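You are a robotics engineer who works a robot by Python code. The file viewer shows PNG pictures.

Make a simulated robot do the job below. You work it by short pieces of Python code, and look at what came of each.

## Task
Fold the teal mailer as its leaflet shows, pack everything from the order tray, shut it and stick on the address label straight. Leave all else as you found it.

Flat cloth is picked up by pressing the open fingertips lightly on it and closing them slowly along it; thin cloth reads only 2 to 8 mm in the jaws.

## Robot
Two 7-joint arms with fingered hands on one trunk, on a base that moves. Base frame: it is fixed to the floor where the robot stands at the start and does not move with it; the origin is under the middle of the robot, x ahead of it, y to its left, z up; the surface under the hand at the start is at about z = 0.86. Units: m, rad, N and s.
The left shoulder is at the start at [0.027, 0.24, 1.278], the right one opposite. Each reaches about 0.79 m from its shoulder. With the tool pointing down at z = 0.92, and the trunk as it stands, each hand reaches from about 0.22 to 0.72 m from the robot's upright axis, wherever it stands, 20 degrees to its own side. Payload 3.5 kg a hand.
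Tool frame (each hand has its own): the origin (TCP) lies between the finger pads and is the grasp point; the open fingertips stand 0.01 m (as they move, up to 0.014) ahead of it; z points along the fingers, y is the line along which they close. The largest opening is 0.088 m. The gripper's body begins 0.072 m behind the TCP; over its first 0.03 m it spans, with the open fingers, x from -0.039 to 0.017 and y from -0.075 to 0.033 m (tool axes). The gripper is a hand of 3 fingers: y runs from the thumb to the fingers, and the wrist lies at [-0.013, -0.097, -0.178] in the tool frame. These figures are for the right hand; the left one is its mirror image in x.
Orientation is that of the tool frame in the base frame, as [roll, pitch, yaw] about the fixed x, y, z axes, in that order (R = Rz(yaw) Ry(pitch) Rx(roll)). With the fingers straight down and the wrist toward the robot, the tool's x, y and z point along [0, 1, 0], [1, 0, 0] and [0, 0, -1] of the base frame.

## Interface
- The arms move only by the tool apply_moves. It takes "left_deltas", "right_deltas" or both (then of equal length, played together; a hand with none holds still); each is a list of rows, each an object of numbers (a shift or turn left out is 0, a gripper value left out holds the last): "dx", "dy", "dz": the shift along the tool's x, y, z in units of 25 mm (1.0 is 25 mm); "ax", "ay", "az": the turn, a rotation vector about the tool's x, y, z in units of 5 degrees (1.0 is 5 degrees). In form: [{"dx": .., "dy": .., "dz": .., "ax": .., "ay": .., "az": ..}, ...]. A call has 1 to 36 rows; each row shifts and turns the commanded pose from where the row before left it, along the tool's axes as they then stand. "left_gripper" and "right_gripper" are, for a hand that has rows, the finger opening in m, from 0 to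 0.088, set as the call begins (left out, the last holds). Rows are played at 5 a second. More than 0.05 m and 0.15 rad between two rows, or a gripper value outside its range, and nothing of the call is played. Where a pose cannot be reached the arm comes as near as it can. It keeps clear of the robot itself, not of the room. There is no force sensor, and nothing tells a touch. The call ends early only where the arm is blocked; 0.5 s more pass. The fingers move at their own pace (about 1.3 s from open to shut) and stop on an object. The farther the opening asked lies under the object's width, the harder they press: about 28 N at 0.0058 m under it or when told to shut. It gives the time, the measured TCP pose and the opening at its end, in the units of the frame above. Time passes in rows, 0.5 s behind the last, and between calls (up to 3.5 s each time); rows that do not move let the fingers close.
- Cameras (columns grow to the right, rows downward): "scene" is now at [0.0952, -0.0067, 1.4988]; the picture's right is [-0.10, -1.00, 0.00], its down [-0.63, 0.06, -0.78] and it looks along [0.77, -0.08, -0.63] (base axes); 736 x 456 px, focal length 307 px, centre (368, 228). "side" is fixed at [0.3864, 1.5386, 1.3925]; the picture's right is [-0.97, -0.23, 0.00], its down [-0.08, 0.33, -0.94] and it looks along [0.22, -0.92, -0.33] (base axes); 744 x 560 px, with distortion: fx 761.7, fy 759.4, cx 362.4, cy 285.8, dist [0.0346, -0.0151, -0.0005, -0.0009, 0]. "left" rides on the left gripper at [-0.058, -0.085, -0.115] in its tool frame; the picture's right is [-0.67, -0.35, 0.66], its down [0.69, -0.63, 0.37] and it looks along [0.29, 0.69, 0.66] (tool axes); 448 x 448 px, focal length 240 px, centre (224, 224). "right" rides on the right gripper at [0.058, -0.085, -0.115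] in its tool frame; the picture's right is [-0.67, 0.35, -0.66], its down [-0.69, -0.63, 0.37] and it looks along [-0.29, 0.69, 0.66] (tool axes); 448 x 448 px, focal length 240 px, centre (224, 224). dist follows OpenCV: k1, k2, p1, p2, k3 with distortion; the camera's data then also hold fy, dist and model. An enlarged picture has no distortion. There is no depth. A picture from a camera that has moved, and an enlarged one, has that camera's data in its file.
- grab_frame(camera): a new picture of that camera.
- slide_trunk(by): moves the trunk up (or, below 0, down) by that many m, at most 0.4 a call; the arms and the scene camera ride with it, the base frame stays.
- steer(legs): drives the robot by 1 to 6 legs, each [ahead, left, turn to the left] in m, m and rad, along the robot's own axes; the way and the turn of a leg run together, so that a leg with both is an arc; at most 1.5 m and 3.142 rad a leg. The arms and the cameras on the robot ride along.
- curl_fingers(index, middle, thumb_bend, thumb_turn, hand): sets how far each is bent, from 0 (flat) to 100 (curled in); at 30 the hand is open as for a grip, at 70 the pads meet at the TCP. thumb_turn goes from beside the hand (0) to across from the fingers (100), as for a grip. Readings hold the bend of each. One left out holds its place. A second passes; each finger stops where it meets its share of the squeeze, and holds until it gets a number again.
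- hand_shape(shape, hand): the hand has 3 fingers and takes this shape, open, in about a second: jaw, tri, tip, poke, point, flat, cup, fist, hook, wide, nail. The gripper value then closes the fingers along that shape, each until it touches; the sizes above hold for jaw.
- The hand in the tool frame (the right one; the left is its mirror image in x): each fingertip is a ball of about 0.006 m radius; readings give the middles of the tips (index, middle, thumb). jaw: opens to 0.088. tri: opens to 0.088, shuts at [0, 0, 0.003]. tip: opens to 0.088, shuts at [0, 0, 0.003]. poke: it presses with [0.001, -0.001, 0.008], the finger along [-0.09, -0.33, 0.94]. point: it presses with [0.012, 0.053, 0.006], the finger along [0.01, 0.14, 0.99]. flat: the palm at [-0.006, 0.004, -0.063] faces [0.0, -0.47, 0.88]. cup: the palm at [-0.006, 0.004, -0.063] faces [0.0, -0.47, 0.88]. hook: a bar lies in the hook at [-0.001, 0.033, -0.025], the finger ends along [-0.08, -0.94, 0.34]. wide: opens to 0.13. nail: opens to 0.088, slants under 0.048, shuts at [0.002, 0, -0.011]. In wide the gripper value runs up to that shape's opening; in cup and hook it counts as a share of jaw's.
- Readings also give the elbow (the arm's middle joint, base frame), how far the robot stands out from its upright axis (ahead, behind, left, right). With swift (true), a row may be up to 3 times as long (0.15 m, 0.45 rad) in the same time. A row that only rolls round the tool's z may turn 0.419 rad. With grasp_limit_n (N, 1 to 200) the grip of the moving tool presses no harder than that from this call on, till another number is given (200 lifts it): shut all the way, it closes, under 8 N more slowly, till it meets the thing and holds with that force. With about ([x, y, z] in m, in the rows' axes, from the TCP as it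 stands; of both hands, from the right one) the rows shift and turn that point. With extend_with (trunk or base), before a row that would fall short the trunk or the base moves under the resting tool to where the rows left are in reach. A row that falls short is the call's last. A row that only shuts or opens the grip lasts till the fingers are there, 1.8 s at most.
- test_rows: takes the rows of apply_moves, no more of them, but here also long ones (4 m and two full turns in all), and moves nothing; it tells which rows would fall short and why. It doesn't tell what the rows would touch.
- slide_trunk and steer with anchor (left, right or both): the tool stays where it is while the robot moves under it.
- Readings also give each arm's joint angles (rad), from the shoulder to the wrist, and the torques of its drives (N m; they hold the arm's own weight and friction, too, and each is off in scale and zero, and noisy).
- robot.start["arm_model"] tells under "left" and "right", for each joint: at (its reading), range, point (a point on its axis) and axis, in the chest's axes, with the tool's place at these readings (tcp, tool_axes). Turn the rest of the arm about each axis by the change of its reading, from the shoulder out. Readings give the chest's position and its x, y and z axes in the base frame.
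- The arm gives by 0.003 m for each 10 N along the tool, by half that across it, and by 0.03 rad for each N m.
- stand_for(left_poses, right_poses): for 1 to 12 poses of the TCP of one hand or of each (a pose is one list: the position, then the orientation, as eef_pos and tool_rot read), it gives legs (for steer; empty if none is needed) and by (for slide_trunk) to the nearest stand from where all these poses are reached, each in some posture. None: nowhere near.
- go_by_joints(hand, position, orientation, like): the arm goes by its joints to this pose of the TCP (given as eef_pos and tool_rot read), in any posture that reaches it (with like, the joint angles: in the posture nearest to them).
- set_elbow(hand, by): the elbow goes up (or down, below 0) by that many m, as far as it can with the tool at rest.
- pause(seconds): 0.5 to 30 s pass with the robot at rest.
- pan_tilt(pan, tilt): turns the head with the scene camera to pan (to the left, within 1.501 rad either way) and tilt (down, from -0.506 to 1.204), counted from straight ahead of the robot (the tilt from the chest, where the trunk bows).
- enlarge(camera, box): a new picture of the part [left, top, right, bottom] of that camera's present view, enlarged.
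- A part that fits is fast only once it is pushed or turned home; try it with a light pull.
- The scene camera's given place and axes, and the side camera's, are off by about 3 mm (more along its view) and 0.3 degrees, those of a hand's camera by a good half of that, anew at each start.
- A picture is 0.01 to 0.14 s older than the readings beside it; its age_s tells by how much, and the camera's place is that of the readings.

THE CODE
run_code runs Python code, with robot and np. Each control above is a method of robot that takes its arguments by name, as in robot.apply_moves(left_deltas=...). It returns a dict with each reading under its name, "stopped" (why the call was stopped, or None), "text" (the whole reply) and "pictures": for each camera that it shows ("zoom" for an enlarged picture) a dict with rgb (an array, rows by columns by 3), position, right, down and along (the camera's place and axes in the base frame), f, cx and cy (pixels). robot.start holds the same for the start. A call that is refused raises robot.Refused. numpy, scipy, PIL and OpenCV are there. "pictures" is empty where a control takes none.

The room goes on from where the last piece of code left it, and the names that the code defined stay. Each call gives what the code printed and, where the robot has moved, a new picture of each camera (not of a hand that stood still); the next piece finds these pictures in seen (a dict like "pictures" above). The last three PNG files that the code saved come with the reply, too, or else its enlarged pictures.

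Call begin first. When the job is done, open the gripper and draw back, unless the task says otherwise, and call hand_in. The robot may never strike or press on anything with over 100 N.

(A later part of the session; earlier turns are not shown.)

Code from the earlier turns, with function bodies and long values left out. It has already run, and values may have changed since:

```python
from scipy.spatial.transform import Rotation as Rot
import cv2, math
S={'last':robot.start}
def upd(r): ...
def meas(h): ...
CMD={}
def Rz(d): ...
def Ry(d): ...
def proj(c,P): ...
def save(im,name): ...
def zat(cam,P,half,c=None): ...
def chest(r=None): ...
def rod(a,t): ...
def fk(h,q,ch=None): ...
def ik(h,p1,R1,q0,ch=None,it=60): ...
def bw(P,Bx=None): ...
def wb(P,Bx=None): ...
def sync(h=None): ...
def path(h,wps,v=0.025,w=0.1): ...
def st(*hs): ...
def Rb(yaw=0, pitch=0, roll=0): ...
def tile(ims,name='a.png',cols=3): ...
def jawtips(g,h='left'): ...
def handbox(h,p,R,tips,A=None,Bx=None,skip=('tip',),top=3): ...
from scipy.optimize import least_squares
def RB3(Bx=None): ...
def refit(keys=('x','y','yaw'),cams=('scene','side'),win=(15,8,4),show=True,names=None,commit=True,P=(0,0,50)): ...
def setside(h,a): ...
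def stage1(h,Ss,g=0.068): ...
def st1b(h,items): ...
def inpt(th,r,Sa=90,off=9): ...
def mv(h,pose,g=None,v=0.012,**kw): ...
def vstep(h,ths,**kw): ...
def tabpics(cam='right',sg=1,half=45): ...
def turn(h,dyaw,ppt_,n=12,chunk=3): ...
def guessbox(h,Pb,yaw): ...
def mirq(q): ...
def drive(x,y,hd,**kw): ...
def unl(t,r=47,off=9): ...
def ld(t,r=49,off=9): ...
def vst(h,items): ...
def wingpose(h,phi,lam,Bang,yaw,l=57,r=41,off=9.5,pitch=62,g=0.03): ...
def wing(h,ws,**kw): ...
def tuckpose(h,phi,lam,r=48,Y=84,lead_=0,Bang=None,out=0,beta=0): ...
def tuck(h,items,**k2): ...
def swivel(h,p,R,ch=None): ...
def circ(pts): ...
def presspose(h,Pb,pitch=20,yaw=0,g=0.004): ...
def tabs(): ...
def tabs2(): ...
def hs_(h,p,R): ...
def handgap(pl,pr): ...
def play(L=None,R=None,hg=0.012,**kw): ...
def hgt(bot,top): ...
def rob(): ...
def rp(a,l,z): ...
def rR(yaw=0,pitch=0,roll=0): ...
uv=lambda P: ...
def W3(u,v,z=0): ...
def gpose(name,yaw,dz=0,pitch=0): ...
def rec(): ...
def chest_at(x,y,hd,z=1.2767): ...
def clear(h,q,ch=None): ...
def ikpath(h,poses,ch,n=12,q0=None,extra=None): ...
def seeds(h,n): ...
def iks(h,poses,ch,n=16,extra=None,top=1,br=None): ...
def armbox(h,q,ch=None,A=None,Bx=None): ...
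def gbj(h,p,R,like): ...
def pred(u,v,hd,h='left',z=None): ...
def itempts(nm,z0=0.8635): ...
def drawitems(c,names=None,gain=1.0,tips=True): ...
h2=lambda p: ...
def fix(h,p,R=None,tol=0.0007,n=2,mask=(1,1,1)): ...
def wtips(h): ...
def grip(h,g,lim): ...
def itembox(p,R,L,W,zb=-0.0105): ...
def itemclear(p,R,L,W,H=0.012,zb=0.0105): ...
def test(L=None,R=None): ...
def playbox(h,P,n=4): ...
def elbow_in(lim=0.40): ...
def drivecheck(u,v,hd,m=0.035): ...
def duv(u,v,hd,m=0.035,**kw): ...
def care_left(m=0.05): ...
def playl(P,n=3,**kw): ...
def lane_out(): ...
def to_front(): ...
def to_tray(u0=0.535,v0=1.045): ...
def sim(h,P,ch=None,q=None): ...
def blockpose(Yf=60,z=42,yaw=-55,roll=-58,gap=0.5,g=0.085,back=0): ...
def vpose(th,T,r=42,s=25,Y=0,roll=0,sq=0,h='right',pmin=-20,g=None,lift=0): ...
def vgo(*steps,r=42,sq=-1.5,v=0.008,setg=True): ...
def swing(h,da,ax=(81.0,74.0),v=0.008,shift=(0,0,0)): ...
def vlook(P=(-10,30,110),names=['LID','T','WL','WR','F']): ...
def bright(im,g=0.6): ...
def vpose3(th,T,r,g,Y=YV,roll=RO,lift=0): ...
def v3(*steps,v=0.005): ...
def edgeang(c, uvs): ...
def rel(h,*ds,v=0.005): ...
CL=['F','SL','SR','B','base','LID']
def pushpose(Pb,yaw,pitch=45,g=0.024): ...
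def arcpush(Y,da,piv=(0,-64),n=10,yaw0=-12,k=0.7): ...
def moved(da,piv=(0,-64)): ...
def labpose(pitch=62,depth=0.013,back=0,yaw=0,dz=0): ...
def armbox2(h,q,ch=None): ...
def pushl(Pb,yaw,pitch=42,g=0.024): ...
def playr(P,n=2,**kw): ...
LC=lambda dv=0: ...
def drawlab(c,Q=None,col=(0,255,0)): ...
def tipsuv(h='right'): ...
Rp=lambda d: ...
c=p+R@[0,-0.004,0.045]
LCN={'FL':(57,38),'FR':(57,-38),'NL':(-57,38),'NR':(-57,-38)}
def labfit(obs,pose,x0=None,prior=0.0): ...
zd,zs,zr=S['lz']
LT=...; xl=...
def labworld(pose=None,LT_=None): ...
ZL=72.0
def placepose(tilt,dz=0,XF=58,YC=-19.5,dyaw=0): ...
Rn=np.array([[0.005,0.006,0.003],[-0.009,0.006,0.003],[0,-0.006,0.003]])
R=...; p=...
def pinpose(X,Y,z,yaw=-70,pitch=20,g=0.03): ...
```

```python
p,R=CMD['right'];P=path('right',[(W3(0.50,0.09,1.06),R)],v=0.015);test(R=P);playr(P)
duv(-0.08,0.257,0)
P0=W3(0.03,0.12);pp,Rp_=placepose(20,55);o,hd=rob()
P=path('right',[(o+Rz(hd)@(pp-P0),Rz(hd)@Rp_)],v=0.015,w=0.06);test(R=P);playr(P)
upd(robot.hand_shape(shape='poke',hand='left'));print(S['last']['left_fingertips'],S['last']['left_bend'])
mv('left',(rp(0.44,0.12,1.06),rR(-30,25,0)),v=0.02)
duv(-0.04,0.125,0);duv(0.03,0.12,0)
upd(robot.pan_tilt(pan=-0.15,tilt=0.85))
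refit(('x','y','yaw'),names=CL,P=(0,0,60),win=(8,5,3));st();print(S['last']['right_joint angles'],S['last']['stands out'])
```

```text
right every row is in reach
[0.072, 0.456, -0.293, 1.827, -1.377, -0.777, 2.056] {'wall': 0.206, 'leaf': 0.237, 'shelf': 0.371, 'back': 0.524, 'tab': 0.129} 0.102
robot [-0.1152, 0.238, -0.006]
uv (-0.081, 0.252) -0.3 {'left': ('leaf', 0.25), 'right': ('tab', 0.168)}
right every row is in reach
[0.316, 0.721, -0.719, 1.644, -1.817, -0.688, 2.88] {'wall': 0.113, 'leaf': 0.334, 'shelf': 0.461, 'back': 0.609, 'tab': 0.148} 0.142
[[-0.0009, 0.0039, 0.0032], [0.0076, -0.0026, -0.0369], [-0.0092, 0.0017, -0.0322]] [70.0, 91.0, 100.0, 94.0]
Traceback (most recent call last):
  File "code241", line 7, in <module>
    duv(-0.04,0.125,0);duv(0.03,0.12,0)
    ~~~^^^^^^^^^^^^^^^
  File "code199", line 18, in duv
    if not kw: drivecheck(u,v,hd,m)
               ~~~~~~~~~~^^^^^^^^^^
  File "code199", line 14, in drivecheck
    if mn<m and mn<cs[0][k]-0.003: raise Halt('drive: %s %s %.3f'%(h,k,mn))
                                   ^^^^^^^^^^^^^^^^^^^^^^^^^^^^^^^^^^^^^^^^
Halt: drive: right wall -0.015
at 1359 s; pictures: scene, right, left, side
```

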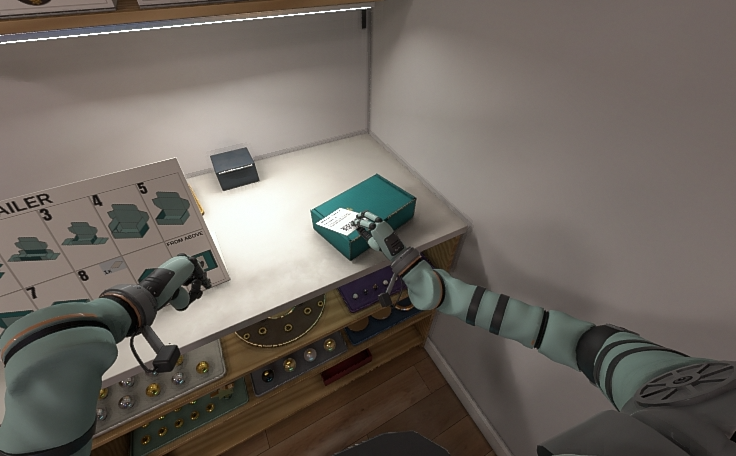

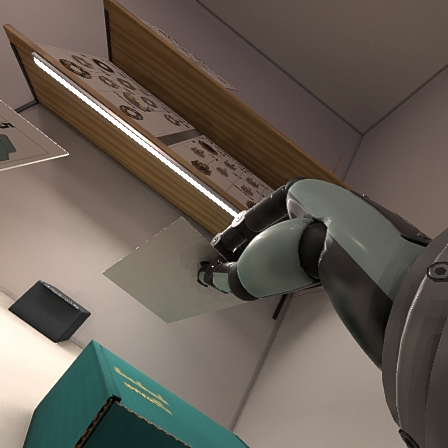

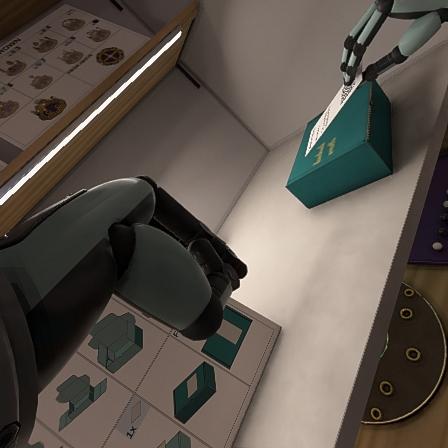

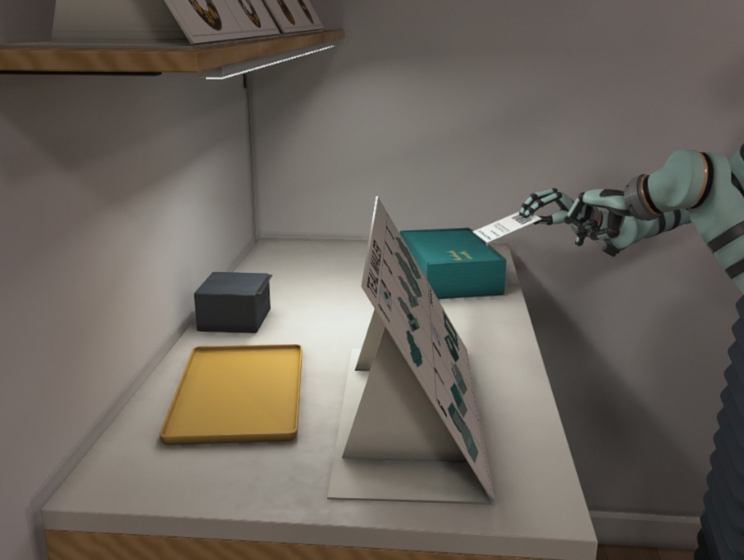

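```python
for k in range(4):
    if S['last']['stands out'][3]<0.36: break
    r=upd(robot.set_elbow(hand='right',by=-0.03));print(r['right_joint angles'],r['stands out'],r['right_elbow'])
sync();tipsuv()
duv(-0.04,0.135,0);duv(0.03,0.125,0)
upd(robot.pan_tilt(pan=-0.15,tilt=0.85))
refit(('x','y','yaw'),names=CL,P=(0,0,60),win=(8,5,3));st();print(S['last']['right_joint angles'],S['last']['stands out'])
```

```text
[0.227, 0.602, -0.541, 1.639, -2.138, -0.532, 3.005] [0.549, 0.25, 0.385, 0.472] [-0.0139, -0.158, 1.0274]
[0.227, 0.602, -0.543, 1.639, -2.136, -0.534, 3.005] [0.549, 0.25, 0.385, 0.472] [-0.0139, -0.158, 1.0274]
[0.227, 0.602, -0.543, 1.639, -2.136, -0.536, 3.005] [0.549, 0.25, 0.385, 0.472] [-0.0139, -0.158, 1.0274]
[0.227, 0.602, -0.543, 1.639, -2.136, -0.536, 3.005] [0.549, 0.25, 0.385, 0.472] [-0.0139, -0.158, 1.0274]
[(0.421, 0.0149, 1.0245), (0.4253, 0.0019, 1.0258), (0.4192, 0.0094, 1.0174)] 0.0001 [71.0, 70.0, 70.0, 100.0]
Traceback (most recent call last):
  File "code242", line 5, in <module>
    duv(-0.04,0.135,0);duv(0.03,0.125,0)
    ~~~^^^^^^^^^^^^^^^
  File "code199", line 18, in duv
    if not kw: drivecheck(u,v,hd,m)
               ~~~~~~~~~~^^^^^^^^^^
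  File "code199", line 14, in drivecheck
    if mn<m and mn<cs[0][k]-0.003: raise Halt('drive: %s %s %.3f'%(h,k,mn))
                                   ^^^^^^^^^^^^^^^^^^^^^^^^^^^^^^^^^^^^^^^^
Halt: drive: right wall 0.023
at 1361 s; pictures: scene, side
```

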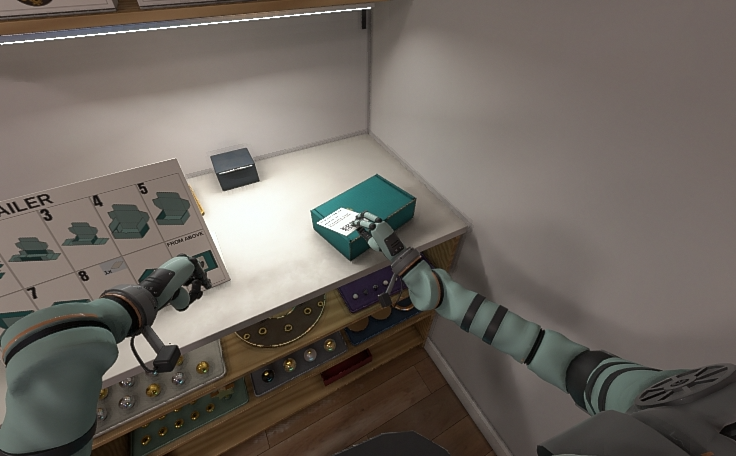

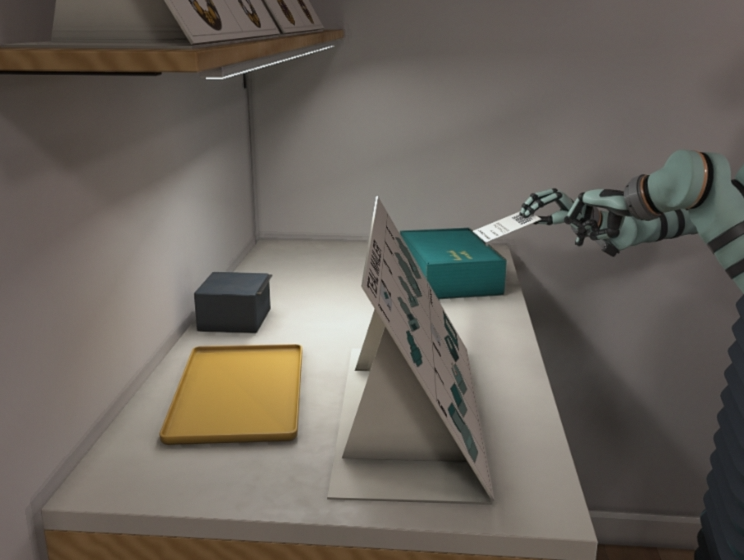

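```python
duv(-0.22,0.30,0)
p,R=meas('right');rr=iks('right',[(p,R)],chest(),n=30,top=30,br=1)
for r in rr:
    e=Rz(-rob()[1])@(fk('right',r[3])[2][3]-rob()[0])
    if abs(r[3][4])<1.3 and r[3][1]<0.35: print(r[2],r[3],e.round(2))
```

```text
robot [-0.267, 0.2688, 0.001]
uv (-0.226, 0.304) 0.1 {'left': ('tab', 0.305), 'right': ('wall', 0.188)}
0.72 [0.13, 0.32, -0.22, 1.61, -0.24, 0.4, 0.41] [ 0.08 -0.33  0.99]
0.72 [0.13, 0.32, -0.22, 1.61, -0.24, 0.4, 0.4] [ 0.08 -0.33  0.99]
0.7 [0.13, 0.3, -0.21, 1.61, -0.3, 0.4, 0.45] [ 0.08 -0.33  0.99]
0.61 [0.11, 0.21, -0.11, 1.61, -0.64, 0.44, 0.7] [ 0.07 -0.3   0.98]
0.47 [0.11, 0.07, 0.03, 1.61, -1.06, 0.56, 0.94] [ 0.07 -0.26  0.98]
0.38 [0.11, -0.03, 0.12, 1.61, -1.26, 0.65, 1.02] [ 0.07 -0.24  0.97]
at 1363 s; pictures: scene, right, left, side
```

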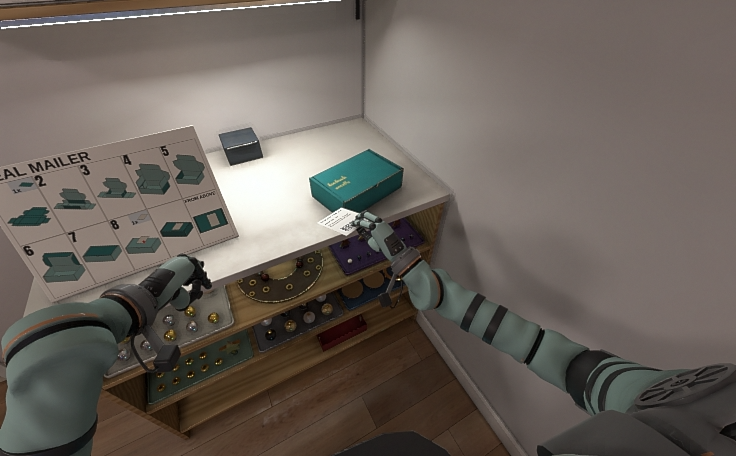

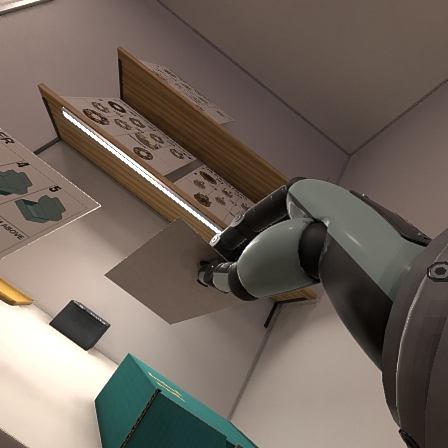

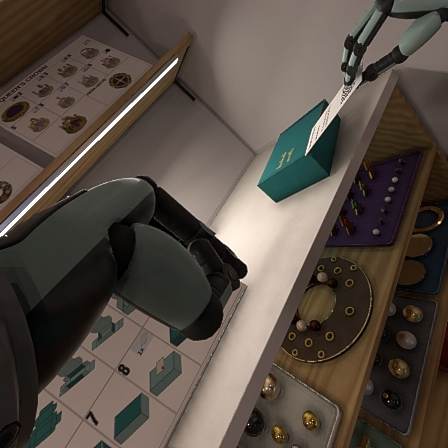

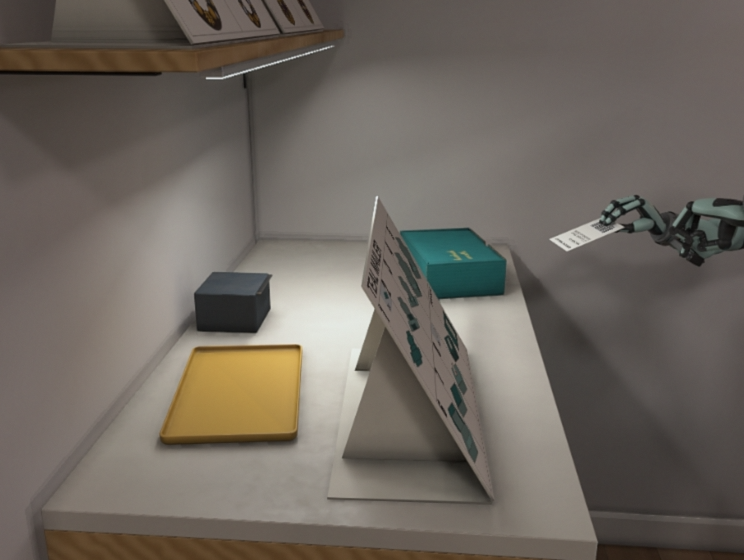

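```python
q0=np.array(S['last']['right_joint angles']);q1=np.array([0.11,0.18,-0.08,1.61,-0.75,0.46,0.78])
for k in np.linspace(0,1,6):
    pk,Rk,_,_=fk('right',q0+(q1-q0)*k);print(((pk-p)*1000).round(),round(np.degrees(np.linalg.norm(Rot.from_matrix(Rk@R.T).as_rotvec()))),round(handgap(meas('left'),(pk,Rk)),3))
gbj('right',p,R,q1);tipsuv();print(S['last']['stands out'])
duv(-0.06,0.135,0);duv(0.03,0.125,0)
upd(robot.pan_tilt(pan=-0.15,tilt=0.85))
refit(('x','y','yaw'),names=CL,P=(0,0,60),win=(8,5,3));st();print(S['last']['right_joint angles'],S['last']['stands out'])
```

```text
[-3. -1.  2.] 0 0.272
[ 17. -18. -25.] 11 0.277
[ 20. -16. -48.] 17 0.277
[ 15.  -4. -53.] 18 0.277
[  8.   6. -36.] 12 0.274
[ 1. -2. -1.] 0 0.275
Traceback (most recent call last):
  File "code244", line 4, in <module>
    gbj('right',p,R,q1);tipsuv();print(S['last']['stands out'])
    ~~~^^^^^^^^^^^^^^^^
  File "code184", line 3, in gbj
    r=upd(robot.go_by_joints(hand=h,position=[float(x) for x in p],orientation=[float(x) for x in Rot.from_matrix(R).as_euler('xyz')],like=[float(x) for x in like]));sync();print(r['stopped'],r[h+'_joint angles']);return r
          ~~~~~~~~~~~~~~~~~~^^^^^^^^^^^^^^^^^^^^^^^^^^^^^^^^^^^^^^^^^^^^^^^^^^^^^^^^^^^^^^^^^^^^^^^^^^^^^^^^^^^^^^^^^^^^^^^^^^^^^^^^^^^^^^^^^^^^^^^^^^^^^^^^^^^^^^^^
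Refused: it found no way there; nothing moved
at 1363 s; pictures: scene, side
```

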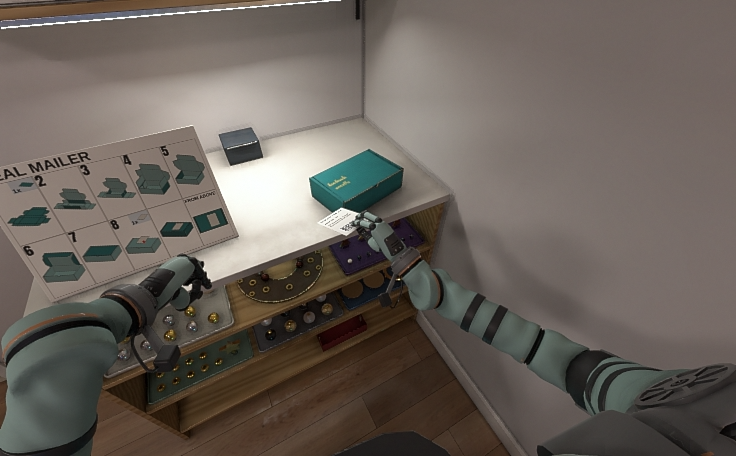

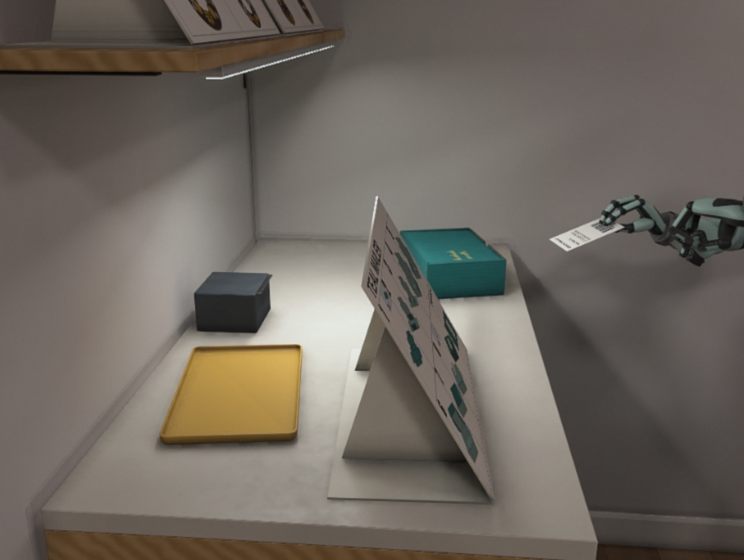

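```python
q1b,e=ik('right',p-[0,0,0.035],R,q1);print(q1b.round(2),e,[round(fk('right',q0+(q1b-q0)*k)[0][2]-p[2],3) for k in np.linspace(0,1,8)])
gbj('right',p-[0,0,0.035],R,q1b);tipsuv();print(S['last']['stands out'])
playr(path('right',[(p,R)],v=0.012));print(S['last']['stands out'])
```

```text
[ 0.11  0.12 -0.04  1.48 -0.77  0.61  0.65] 3.959098976497836e-05 [np.float64(0.002), np.float64(-0.026), np.float64(-0.054), np.float64(-0.074), np.float64(-0.082), np.float64(-0.077), np.float64(-0.059), np.float64(-0.035)]
Traceback (most recent call last):
  File "code245", line 2, in <module>
    gbj('right',p-[0,0,0.035],R,q1b);tipsuv();print(S['last']['stands out'])
    ~~~^^^^^^^^^^^^^^^^^^^^^^^^^^^^^
  File "code184", line 3, in gbj
    r=upd(robot.go_by_joints(hand=h,position=[float(x) for x in p],orientation=[float(x) for x in Rot.from_matrix(R).as_euler('xyz')],like=[float(x) for x in like]));sync();print(r['stopped'],r[h+'_joint angles']);return r
          ~~~~~~~~~~~~~~~~~~^^^^^^^^^^^^^^^^^^^^^^^^^^^^^^^^^^^^^^^^^^^^^^^^^^^^^^^^^^^^^^^^^^^^^^^^^^^^^^^^^^^^^^^^^^^^^^^^^^^^^^^^^^^^^^^^^^^^^^^^^^^^^^^^^^^^^^^^
Refused: it found no way there; nothing moved
at 1363 s; pictures: scene, side
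```

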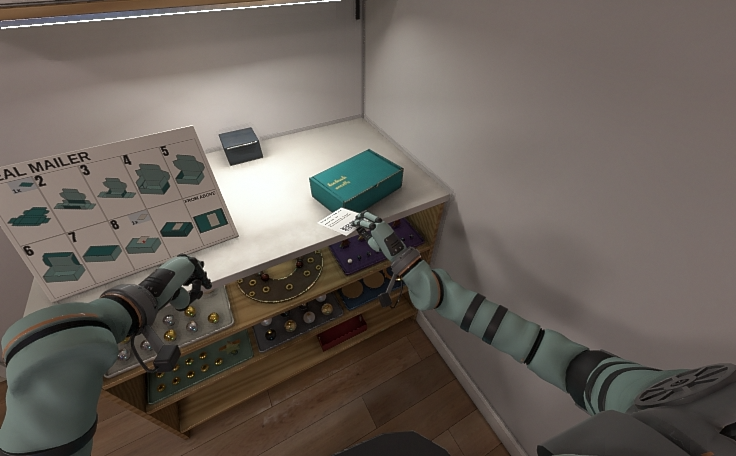

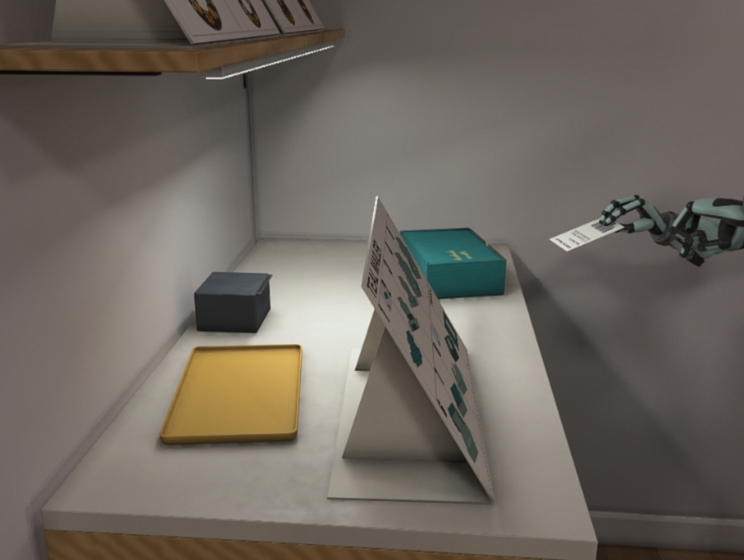

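```python
ax=R[:,0].copy();Rd=rod(ax,np.radians(30))@R;print('z axis down comp',R[2,2],Rd[2,2])
P=path('right',[(p,Rd)],w=0.05);test(R=P);playr(P)
for k in range(5):
    if S['last']['right_joint angles'][1]<0.12: break
    r=upd(robot.set_elbow(hand='right',by=-0.02));print(r['right_joint angles'],r['stands out'],r['right_elbow'])
P=path('right',[(p,R)],w=0.04);test(R=P)
for i in range(0,len(P),3): playr(P[i:i+3],n=3)
tipsuv();print(S['last']['stands out'])
```

```text
z axis down comp -0.27462883398663823 -0.7186107031134437
right every row is in reach
[0.169, 0.164, -0.014, 1.92, -2.686, 0.801, 2.508] {'wall': 0.292, 'leaf': 0.38, 'shelf': 0.563, 'back': 0.738, 'tab': 0.253} 0.288
[0.169, 0.164, -0.014, 1.922, -2.686, 0.801, 2.508] [0.553, 0.255, 0.385, 0.341] [-0.1743, -0.0203, 0.9794]
[0.169, 0.164, -0.014, 1.92, -2.686, 0.801, 2.508] [0.553, 0.255, 0.385, 0.341] [-0.1743, -0.0203, 0.9794]
[0.169, 0.164, -0.014, 1.92, -2.686, 0.801, 2.508] [0.553, 0.255, 0.385, 0.34] [-0.1743, -0.0203, 0.9794]
[0.169, 0.164, -0.014, 1.92, -2.686, 0.801, 2.508] [0.553, 0.255, 0.385, 0.34] [-0.1743, -0.0203, 0.9794]
[0.169, 0.164, -0.014, 1.92, -2.686, 0.801, 2.508] [0.553, 0.255, 0.385, 0.34] [-0.1743, -0.0203, 0.9794]
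right every row is in reach
[0.133, 0.192, -0.042, 1.883, -2.485, 0.595, 2.438] {'wall': 0.289, 'leaf': 0.38, 'shelf': 0.566, 'back': 0.742, 'tab': 0.252} 0.285
[0.11, 0.253, -0.103, 1.834, -2.189, 0.374, 2.313] {'wall': 0.275, 'leaf': 0.38, 'shelf': 0.572, 'back': 0.747, 'tab': 0.249} 0.282
[0.201, 0.618, -0.471, 1.775, -1.712, -0.218, 2.433] {'wall': 0.184, 'leaf': 0.379, 'shelf': 0.578, 'back': 0.749, 'tab': 0.246} 0.277
[0.255, 0.684, -0.606, 1.71, -1.843, -0.48, 2.751] {'wall': 0.169, 'leaf': 0.38, 'shelf': 0.584, 'back': 0.751, 'tab': 0.246} 0.275
[0.281, 0.688, -0.658, 1.651, -1.904, -0.628, 2.896] {'wall': 0.169, 'leaf': 0.381, 'shelf': 0.587, 'back': 0.75, 'tab': 0.243} 0.27
[(0.2804, 0.0641, 1.0272), (0.2829, 0.0511, 1.0267), (0.2782, 0.0588, 1.018)] 0.0001 [70.0, 71.0, 70.0, 100.0]
[0.547, 0.255, 0.385, 0.491]
at 1375 s; pictures: scene, side
```

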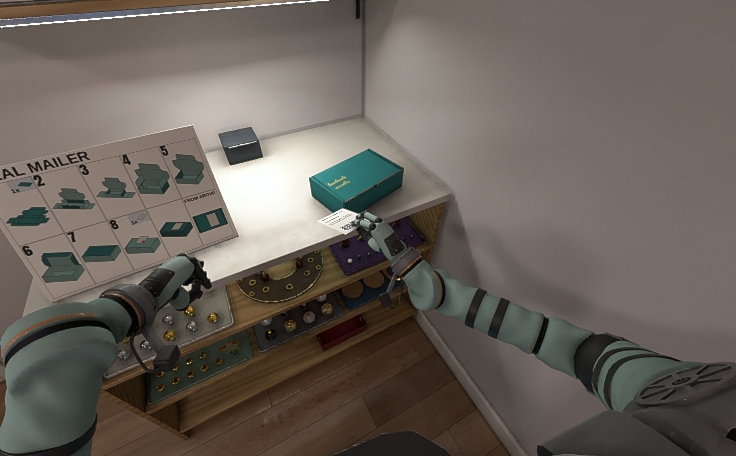

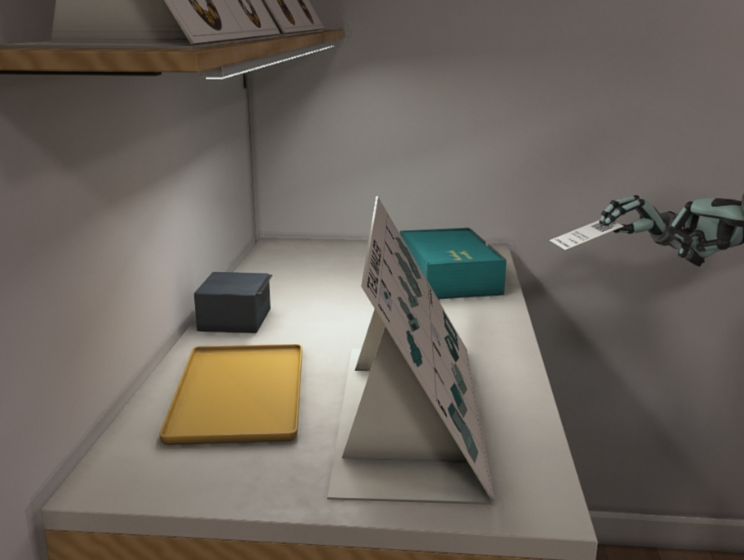

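```python
R1=Rz(28)@R;R2=Rz(28)@rod(ax,np.radians(42))@R;R3=rod(ax,np.radians(42))@R
wr=p+R@np.array([-0.013,-0.097,-0.178]);atw=lambda Q,d=0:(wr+[0,0,d]-Q@np.array([-0.013,-0.097,-0.178]),Q)
W=[atw(R1,0.02),atw(R2,0.08),atw(R3,0.08)];print([uv(w[0])+(round(w[0][2],3),) for w in W],[round(handgap(meas('left'),w),3) for w in W])
for w in W:
    P=path('right',[w],v=0.02,w=0.08);playr(P,n=3)
for k in range(4):
    if S['last']['right_joint angles'][1]<0.3: break
    r=upd(robot.set_elbow(hand='right',by=-0.025));print(r['right_joint angles'],r['stands out'],r['right_elbow'])
P=path('right',[(p,R)],w=0.05,v=0.012)
for i in range(0,len(P),3): playr(P[i:i+3],n=3)
tipsuv();print(S['last']['stands out'])
```

```text
[(0.224, 0.137, np.float64(1.043)), (0.209, 0.122, np.float64(0.96)), (0.257, 0.052, np.float64(0.96))] [np.float64(0.192), np.float64(0.21), np.float64(0.279)]
['right hand out of reach, approached as far as the arm can: row 3 (row 3: joint 7 at its end (1 is at the shoulder); short by 0.007 m and 0.035 rad)'] rows 0 of 3
Traceback (most recent call last):
  File "code247", line 5, in <module>
    P=path('right',[w],v=0.02,w=0.08);playr(P,n=3)
                                      ~~~~~^^^^^^^
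  File "code234", line 8, in playr
    play(R=P[i:i+n],**(kw if i==0 else {}));q=S['last']['right_joint angles'];c=clear('right',q)
    ~~~~^^^^^^^^^^^^^^^^^^^^^^^^^^^^^^^^^^^
  File "code164", line 16, in play
    return _play0(L=L,R=R,**kw)
  File "code41", line 27, in play
    raise Halt('stopped/short')
Halt: stopped/short
at 1376 s; pictures: scene, right, side
```

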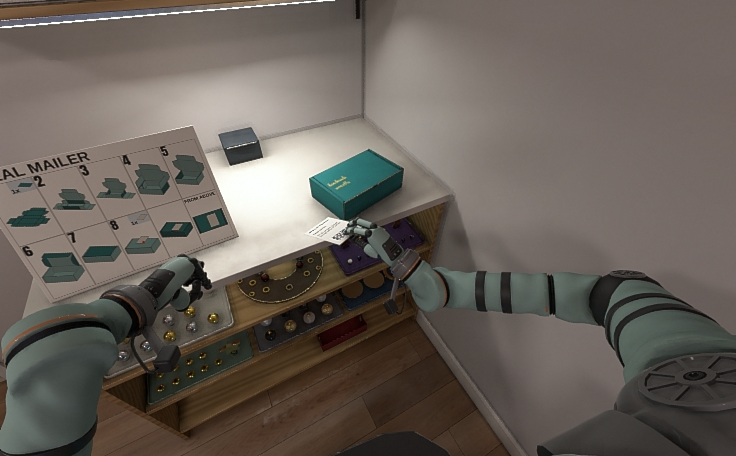

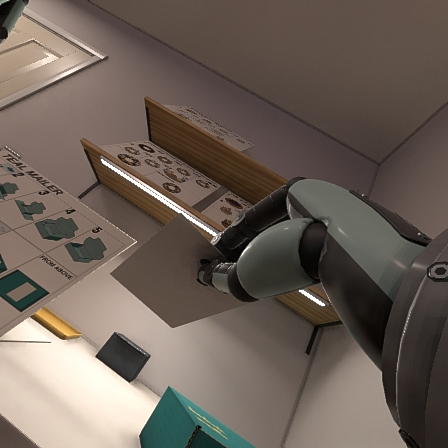

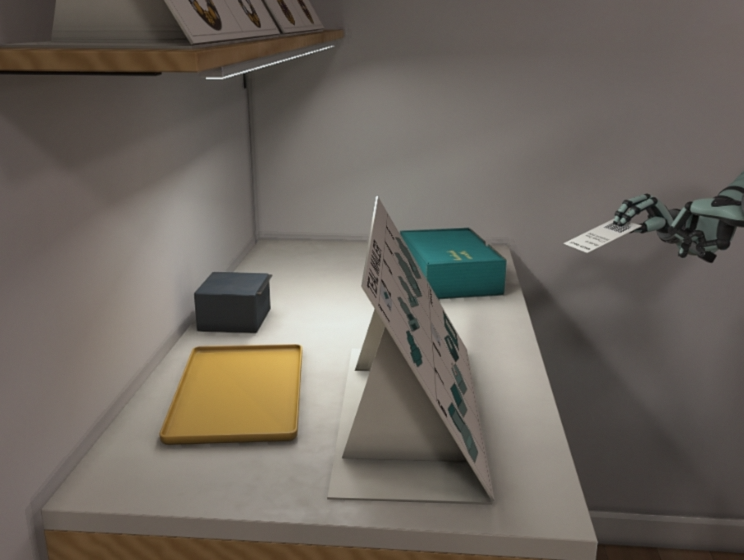

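```python
q0=np.array(S['last']['right_joint angles']);print(q0,clear('right',q0),S['last']['right_elbow'])
def jpath(h,qs,step=0.12):
    Q=[];q=np.array(S['last'][h+'_joint angles'])
    for q1 in qs:
        q1=np.array(q1);n=int(np.ceil(np.abs(q1-q).max()/step));Q+=[q+(q1-q)*k/n for k in range(1,n+1)];q=q1
    return Q
Q=jpath('right',[[0.3,0.6,-0.55,1.75,-1.35,-0.85,2.1],[0.25,0.3,-0.2,1.85,-0.3,-0.8,0.6]])
for q in Q[::2]:
    pk,Rk,_,_=fk('right',q);print(q.round(2),uv(pk),round(pk[2],3),'zdir',(Rz(-8.1)@Rk[:,2]).round(2),'xdir z',Rk[2,0].round(2),clear('right',q)['wall'],clear('right',q)['tab'])
```

```text
[ 0.545  0.923 -1.107  1.7   -1.588 -0.932  3.011] {'wall': 0.124, 'leaf': 0.379, 'shelf': 0.6, 'back': 0.769, 'tab': 0.259} [-0.0982, -0.1849, 1.1125]
[ 0.51  0.88 -1.04  1.71 -1.56 -0.92  2.9 ] (0.265, 0.085) 1.044 zdir [ 0.9   0.36 -0.24] xdir z -0.03 0.131 0.26
[ 0.45  0.8  -0.9   1.72 -1.5  -0.9   2.67] (0.28, 0.072) 1.065 zdir [ 0.96  0.21 -0.19] xdir z -0.07 0.146 0.264
[ 0.39  0.72 -0.76  1.73 -1.44 -0.88  2.44] (0.291, 0.048) 1.08 zdir [ 0.99  0.03 -0.16] xdir z -0.1 0.162 0.266
[ 0.33  0.64 -0.62  1.74 -1.38 -0.86  2.21] (0.297, 0.015) 1.09 zdir [ 0.98 -0.15 -0.16] xdir z -0.13 0.18 0.257
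[ 0.3   0.58 -0.52  1.76 -1.27 -0.85  1.98] (0.3, -0.012) 1.089 zdir [ 0.94 -0.29 -0.2 ] xdir z -0.16 0.194 0.251
[ 0.29  0.53 -0.47  1.77 -1.11 -0.84  1.75] (0.303, -0.026) 1.082 zdir [ 0.89 -0.37 -0.28] xdir z -0.18 0.205 0.248
[ 0.28  0.48 -0.42  1.79 -0.95 -0.83  1.52] (0.305, -0.036) 1.073 zdir [ 0.83 -0.42 -0.36] xdir z -0.22 0.216 0.247
[ 0.27  0.44 -0.36  1.8  -0.78 -0.82  1.29] (0.306, -0.042) 1.063 zdir [ 0.78 -0.45 -0.44] xdir z -0.27 0.227 0.247
[ 0.27  0.39 -0.31  1.82 -0.62 -0.82  1.06] (0.306, -0.044) 1.053 zdir [ 0.73 -0.46 -0.51] xdir z -0.31 0.239 0.246
[ 0.26  0.35 -0.25  1.83 -0.46 -0.81  0.83] (0.305, -0.042) 1.045 zdir [ 0.69 -0.46 -0.57] xdir z -0.35 0.25 0.241
[ 0.25  0.3  -0.2   1.85 -0.3  -0.8   0.6 ] (0.304, -0.039) 1.038 zdir [ 0.66 -0.44 -0.61] xdir z -0.38 0.262 0.238
at 1376 s; pictures: none, as the robot has not moved
```

```python
pm,Rm=meas('right');pf,Rf,_,_=fk('right',q0)
P=[]
for q in Q:
    pk,Rk,_,_=fk('right',q);P.append((pk+(pm-pf),Rk@Rf.T@Rm))
for i in range(0,len(P),4): playr(P[i:i+4],n=4)
R3=rod(ax,np.radians(35))@R
playr(path('right',[atw(R3,0.085)],v=0.02,w=0.08),n=3)
for k in range(4):
    if S['last']['right_joint angles'][1]<0.3: break
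    r=upd(robot.set_elbow(hand='right',by=-0.025));print(r['right_joint angles'],r['stands out'],r['right_elbow'])
P=path('right',[(p,R)],w=0.05,v=0.012)
for i in range(0,len(P),3): playr(P[i:i+3],n=3)
tipsuv();print(S['last']['stands out'])
```

```text
[0.487, 0.808, -0.93, 1.728, -1.36, -0.99, 2.564] {'wall': 0.145, 'leaf': 0.388, 'shelf': 0.563, 'back': 0.737, 'tab': 0.266} 0.269
[0.436, 0.77, -0.792, 1.758, -1.105, -1.124, 2.204] {'wall': 0.151, 'leaf': 0.425, 'shelf': 0.546, 'back': 0.728, 'tab': 0.254} 0.257
[0.431, 0.735, -0.721, 1.789, -0.806, -1.154, 1.869] {'wall': 0.158, 'leaf': 0.421, 'shelf': 0.533, 'back': 0.72, 'tab': 0.247} 0.245
[0.457, 0.752, -0.716, 1.822, -0.517, -1.201, 1.628] {'wall': 0.154, 'leaf': 0.425, 'shelf': 0.529, 'back': 0.714, 'tab': 0.248} 0.246
[0.487, 0.791, -0.724, 1.855, -0.279, -1.197, 1.44] {'wall': 0.145, 'leaf': 0.431, 'shelf': 0.53, 'back': 0.708, 'tab': 0.24} 0.254
[0.496, 0.81, -0.733, 1.866, -0.227, -1.183, 1.4] {'wall': 0.141, 'leaf': 0.427, 'shelf': 0.532, 'back': 0.707, 'tab': 0.239} 0.258
[0.464, 0.948, -0.826, 1.897, -0.154, -0.518, 1.44] {'wall': 0.116, 'leaf': 0.375, 'shelf': 0.584, 'back': 0.742, 'tab': 0.232} 0.281
[0.391, 0.88, -0.709, 1.897, -0.009, -0.497, 1.201] [0.545, 0.255, 0.385, 0.529] [-0.1226, -0.1849, 1.0917]
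[0.321, 0.794, -0.588, 1.894, 0.169, -0.492, 0.925] [0.546, 0.255, 0.385, 0.516] [-0.1398, -0.171, 1.0687]
[0.265, 0.702, -0.48, 1.89, 0.339, -0.508, 0.665] [0.546, 0.255, 0.385, 0.497] [-0.1504, -0.1512, 1.046]
[0.216, 0.595, -0.374, 1.887, 0.51, -0.548, 0.407] [0.545, 0.255, 0.385, 0.472] [-0.1606, -0.1295, 1.0243]
[0.168, 0.552, -0.346, 1.862, 0.403, -0.34, 0.337] {'wall': 0.198, 'leaf': 0.378, 'shelf': 0.585, 'back': 0.748, 'tab': 0.238} 0.284
[0.141, 0.511, -0.333, 1.817, 0.325, -0.136, 0.267] {'wall': 0.209, 'leaf': 0.378, 'shelf': 0.585, 'back': 0.753, 'tab': 0.241} 0.283
[0.131, 0.473, -0.325, 1.751, 0.246, 0.094, 0.19] {'wall': 0.219, 'leaf': 0.38, 'shelf': 0.585, 'back': 0.753, 'tab': 0.243} 0.279
[0.138, 0.431, -0.321, 1.669, 0.175, 0.321, 0.117] {'wall': 0.23, 'leaf': 0.381, 'shelf': 0.586, 'back': 0.751, 'tab': 0.244} 0.273
[0.141, 0.421, -0.321, 1.641, 0.152, 0.391, 0.093] {'wall': 0.233, 'leaf': 0.382, 'shelf': 0.587, 'back': 0.75, 'tab': 0.243} 0.271
[(0.2779, 0.0634, 1.0268), (0.2816, 0.0495, 1.029), (0.277, 0.0578, 1.019)] 0.0001 [71.0, 70.0, 70.0, 100.0]
[0.548, 0.255, 0.385, 0.424]
at 1393 s; pictures: scene, right, side
```

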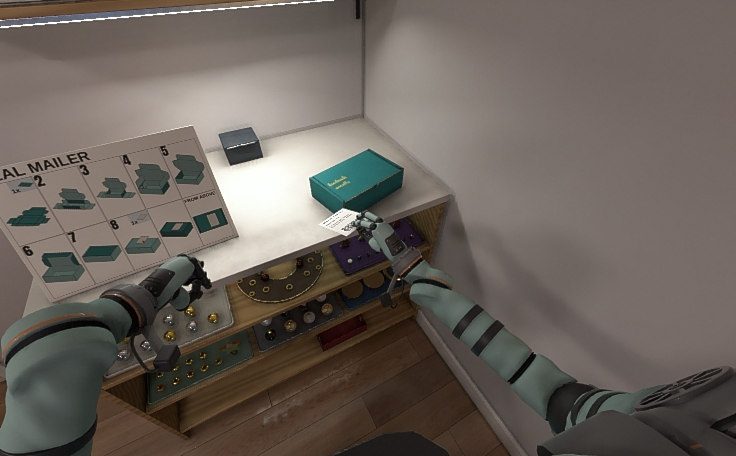

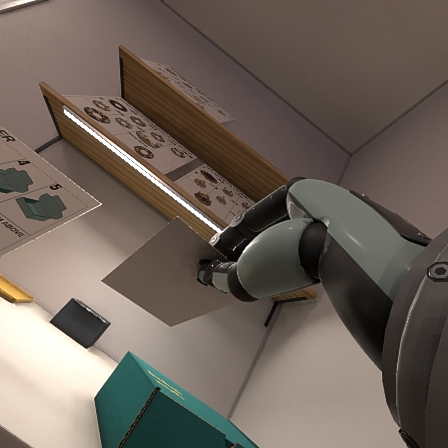

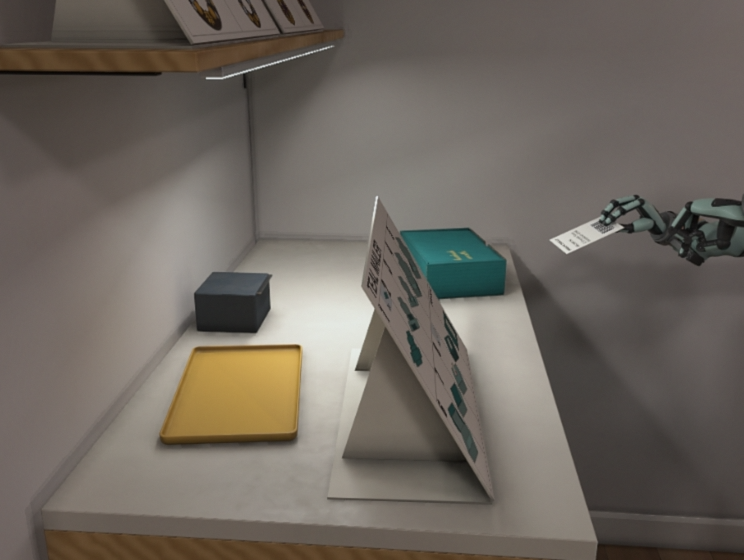

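```python
for k in range(4):
    if S['last']['stands out'][3]<0.37: break
    r=upd(robot.set_elbow(hand='right',by=-0.02));print(r['right_joint angles'],r['stands out'],r['right_elbow'])
sync()
duv(-0.08,0.14,0);duv(0.03,0.125,0)
upd(robot.pan_tilt(pan=-0.15,tilt=0.85))
refit(('x','y','yaw'),names=CL,P=(0,0,60),win=(8,5,3));st();print(S['last']['right_joint angles'],S['last']['stands out'])
```

```text
[0.11, 0.279, -0.18, 1.63, -0.403, 0.407, 0.534] [0.548, 0.255, 0.385, 0.38] [-0.1906, -0.0495, 0.9857]
[0.101, 0.202, -0.103, 1.634, -0.677, 0.442, 0.735] [0.548, 0.255, 0.386, 0.354] [-0.1946, -0.0304, 0.9773]
robot [-0.1013, 0.1198, -0.006]
uv (-0.083, 0.133) -0.3 {'left': ('tab', 0.241), 'right': ('wall', 0.122)}
robot [0.0126, 0.1274, -0.004]
uv (0.03, 0.124) -0.2 {'left': ('leaf', 0.175), 'right': ('tab', 0.081)}
fit {'x': 0.5661, 'y': -0.013, 'yaw': 22.8} med res mm 0.42 {'F': 31, 'SL': 21, 'SR': 5}
left box [ -0.1 284.4 197.5] m-cmd [-0.5  0.  -0.2] rot [ 0.  -0.1  0.1] w 0.0 [71.0, 93.0, 100.0, 100.0] tips [[-1.4, 282.9, 195.3], [-4.8, 304.0, 231.8], [-15.0, 294.2, 226.4]] wall 0.506 leaf 0.176
right box [-32.  -16.3 160.6] m-cmd [-0.5 -0.1  0.1] rot [0. 0. 0.] w 0.0001 [71.0, 70.0, 70.0, 100.0] tips [[-28.5, -10.9, 163.8], [-28.3, -25.3, 165.9], [-30.7, -16.1, 156.0]] wall 0.115 leaf 0.412
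[0.101, 0.204, -0.105, 1.634, -0.675, 0.44, 0.731] [0.549, 0.254, 0.385, 0.355]
at 1400 s; pictures: scene, right, left, side, a.png
```

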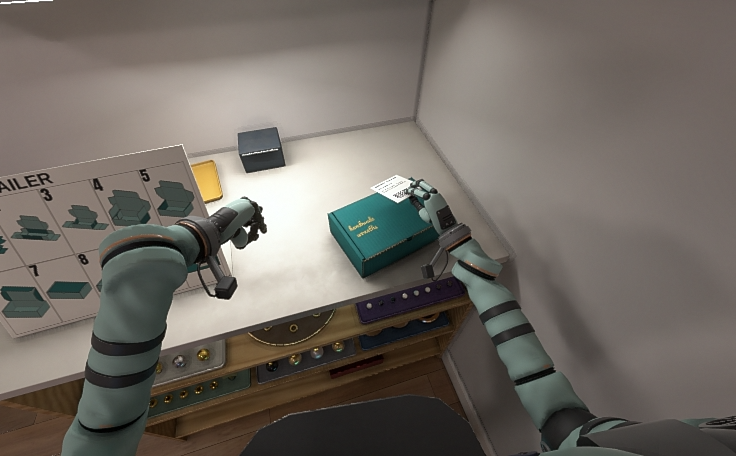

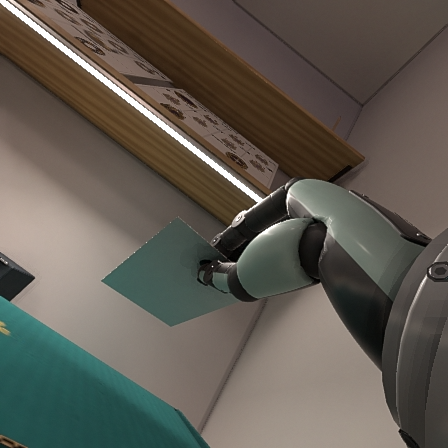

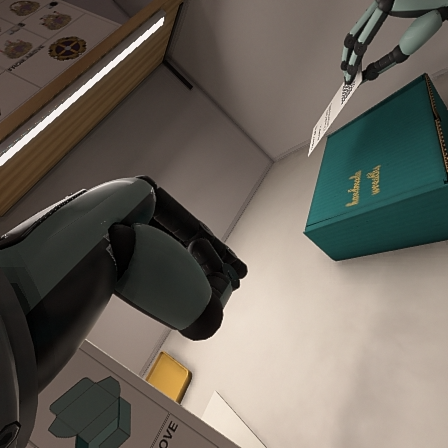

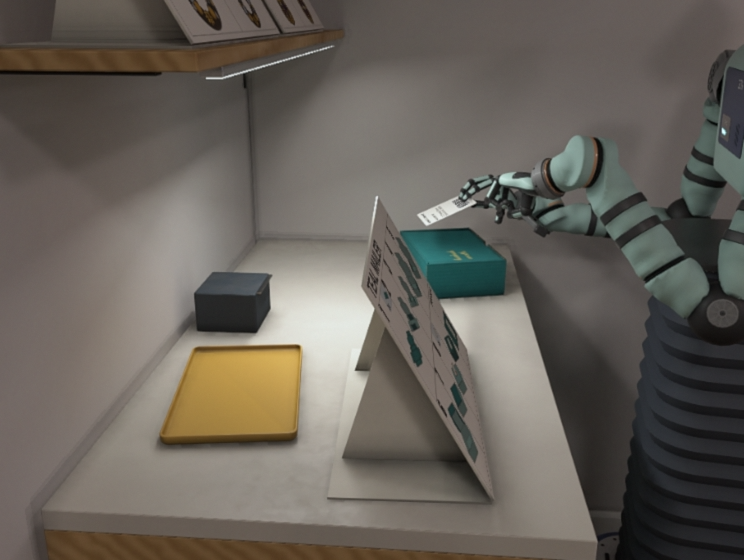

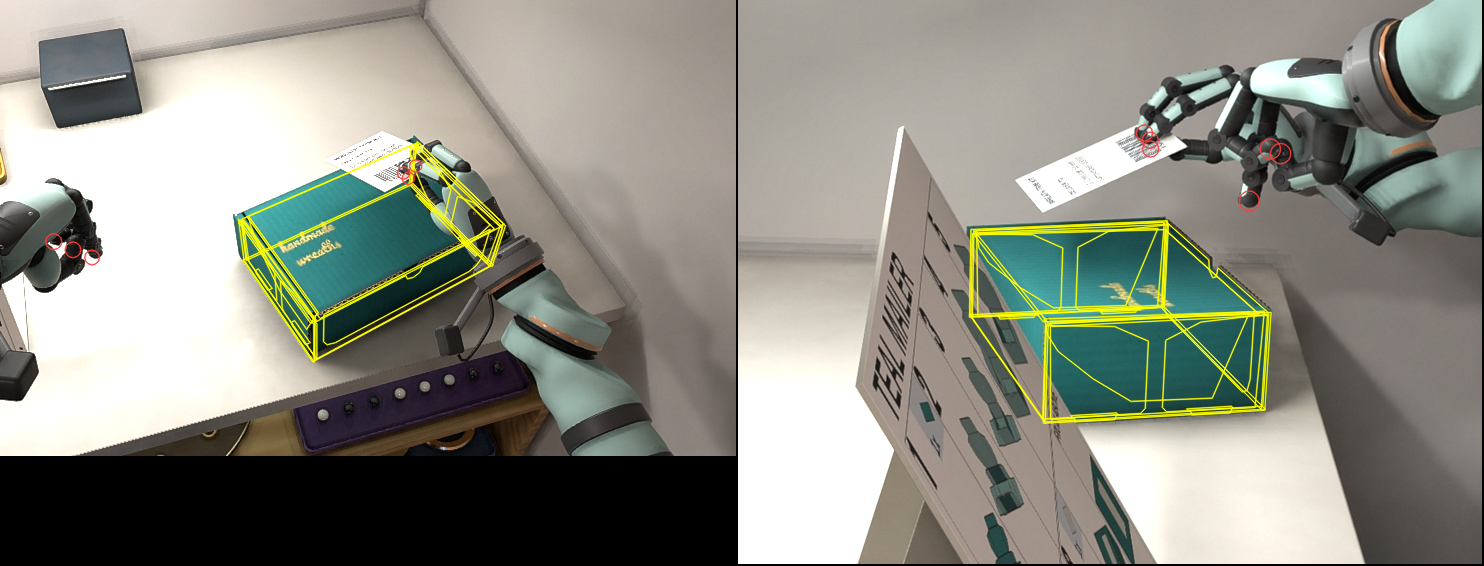

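```python
xl,LT=labfit([(seen['right'],{'NL':(178.5,216.5),'FL':(101.5,280.5),'FR':(171,326)},1)],meas('right'),x0=xl,prior=0.05)
tg=placepose(21,18);P=path('right',[tg],v=0.01);test(R=P);playr(P);fix('right',*tg)
def pokepose(X,Y,z,yaw=-65,pitch=18):
    R=Rb(yaw,pitch,0);return bw((X,Y,z))-R@np.array(S['last']['left_fingertips'][0]),R
P=path('left',[pokepose(50,130,165),pokepose(60,70,130)],v=0.02);test(L=P);print(sim('left',P));play(L=P)
def lpics():
    c=bw((0,-10,85));cs=dict(scene=zat('scene',c,80),side=zat('side',c,70),right=zat('right',meas('right')[0]+meas('right')[1]@[0,-0.004,0.045],90),left=zat('left',bw((0,-15,85)),150))
    S['lp']=cs;S['lp_pose']=meas('right');return cs
cs=lpics()
up=lambda im,k=2:cv2.resize(im,None,fx=k,fy=k,interpolation=cv2.INTER_CUBIC)
save(up(bright(cs['scene']['rgb'],0.85)),'a.png');tile([up(bright(cs['right']['rgb'],0.85)),up(bright(cs['left']['rgb'],0.85))],name='b.png',cols=2);save(up(bright(cs['side']['rgb'],0.85)),'c.png');st()
```

```text
label in tool [ 0.9 -1.5 45.4  6.9 -1.2 -3.4] res [ 0.  0. -0. -0.  0.  0.]
right every row is in reach
[0.084, 0.106, -0.031, 1.491, -0.665, 0.627, 0.576] {'wall': 0.117, 'leaf': 0.404, 'shelf': 0.399, 'back': 0.5, 'tab': 0.05} 0.06
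left every row is in reach
(np.float64(0.0), {'wall': 0.309, 'leaf': 0.176, 'shelf': 0.288, 'back': 0.4, 'tab': 0.16}, [0.79, 0.05, -0.39, 1.28, 0.8, -1.1, 0.17], np.float64(-1.51))
left box [ 62.3  71.4 131.6] m-cmd [ 0.4  0.7 -0.7] rot [ 0.  -0.2 -0.2] w 0.0 [71.0, 93.0, 100.0, 100.0] tips [[60.7, 70.5, 129.3], [63.7, 87.5, 167.9], [51.4, 80.8, 162.3]] wall 0.308 leaf 0.175
right box [-36.9 -21.9 123.7] m-cmd [ 1.7 -0.4  0.4] rot [-0.1  0.1  0. ] w 0.0001 [71.0, 70.0, 70.0, 100.0] tips [[-33.4, -16.8, 127.4], [-32.8, -30.6, 127.2], [-35.5, -21.4, 119.1]] wall 0.115 leaf 0.405
at 1409 s; pictures: scene, right, left, side, a.png, b.png, c.png
```

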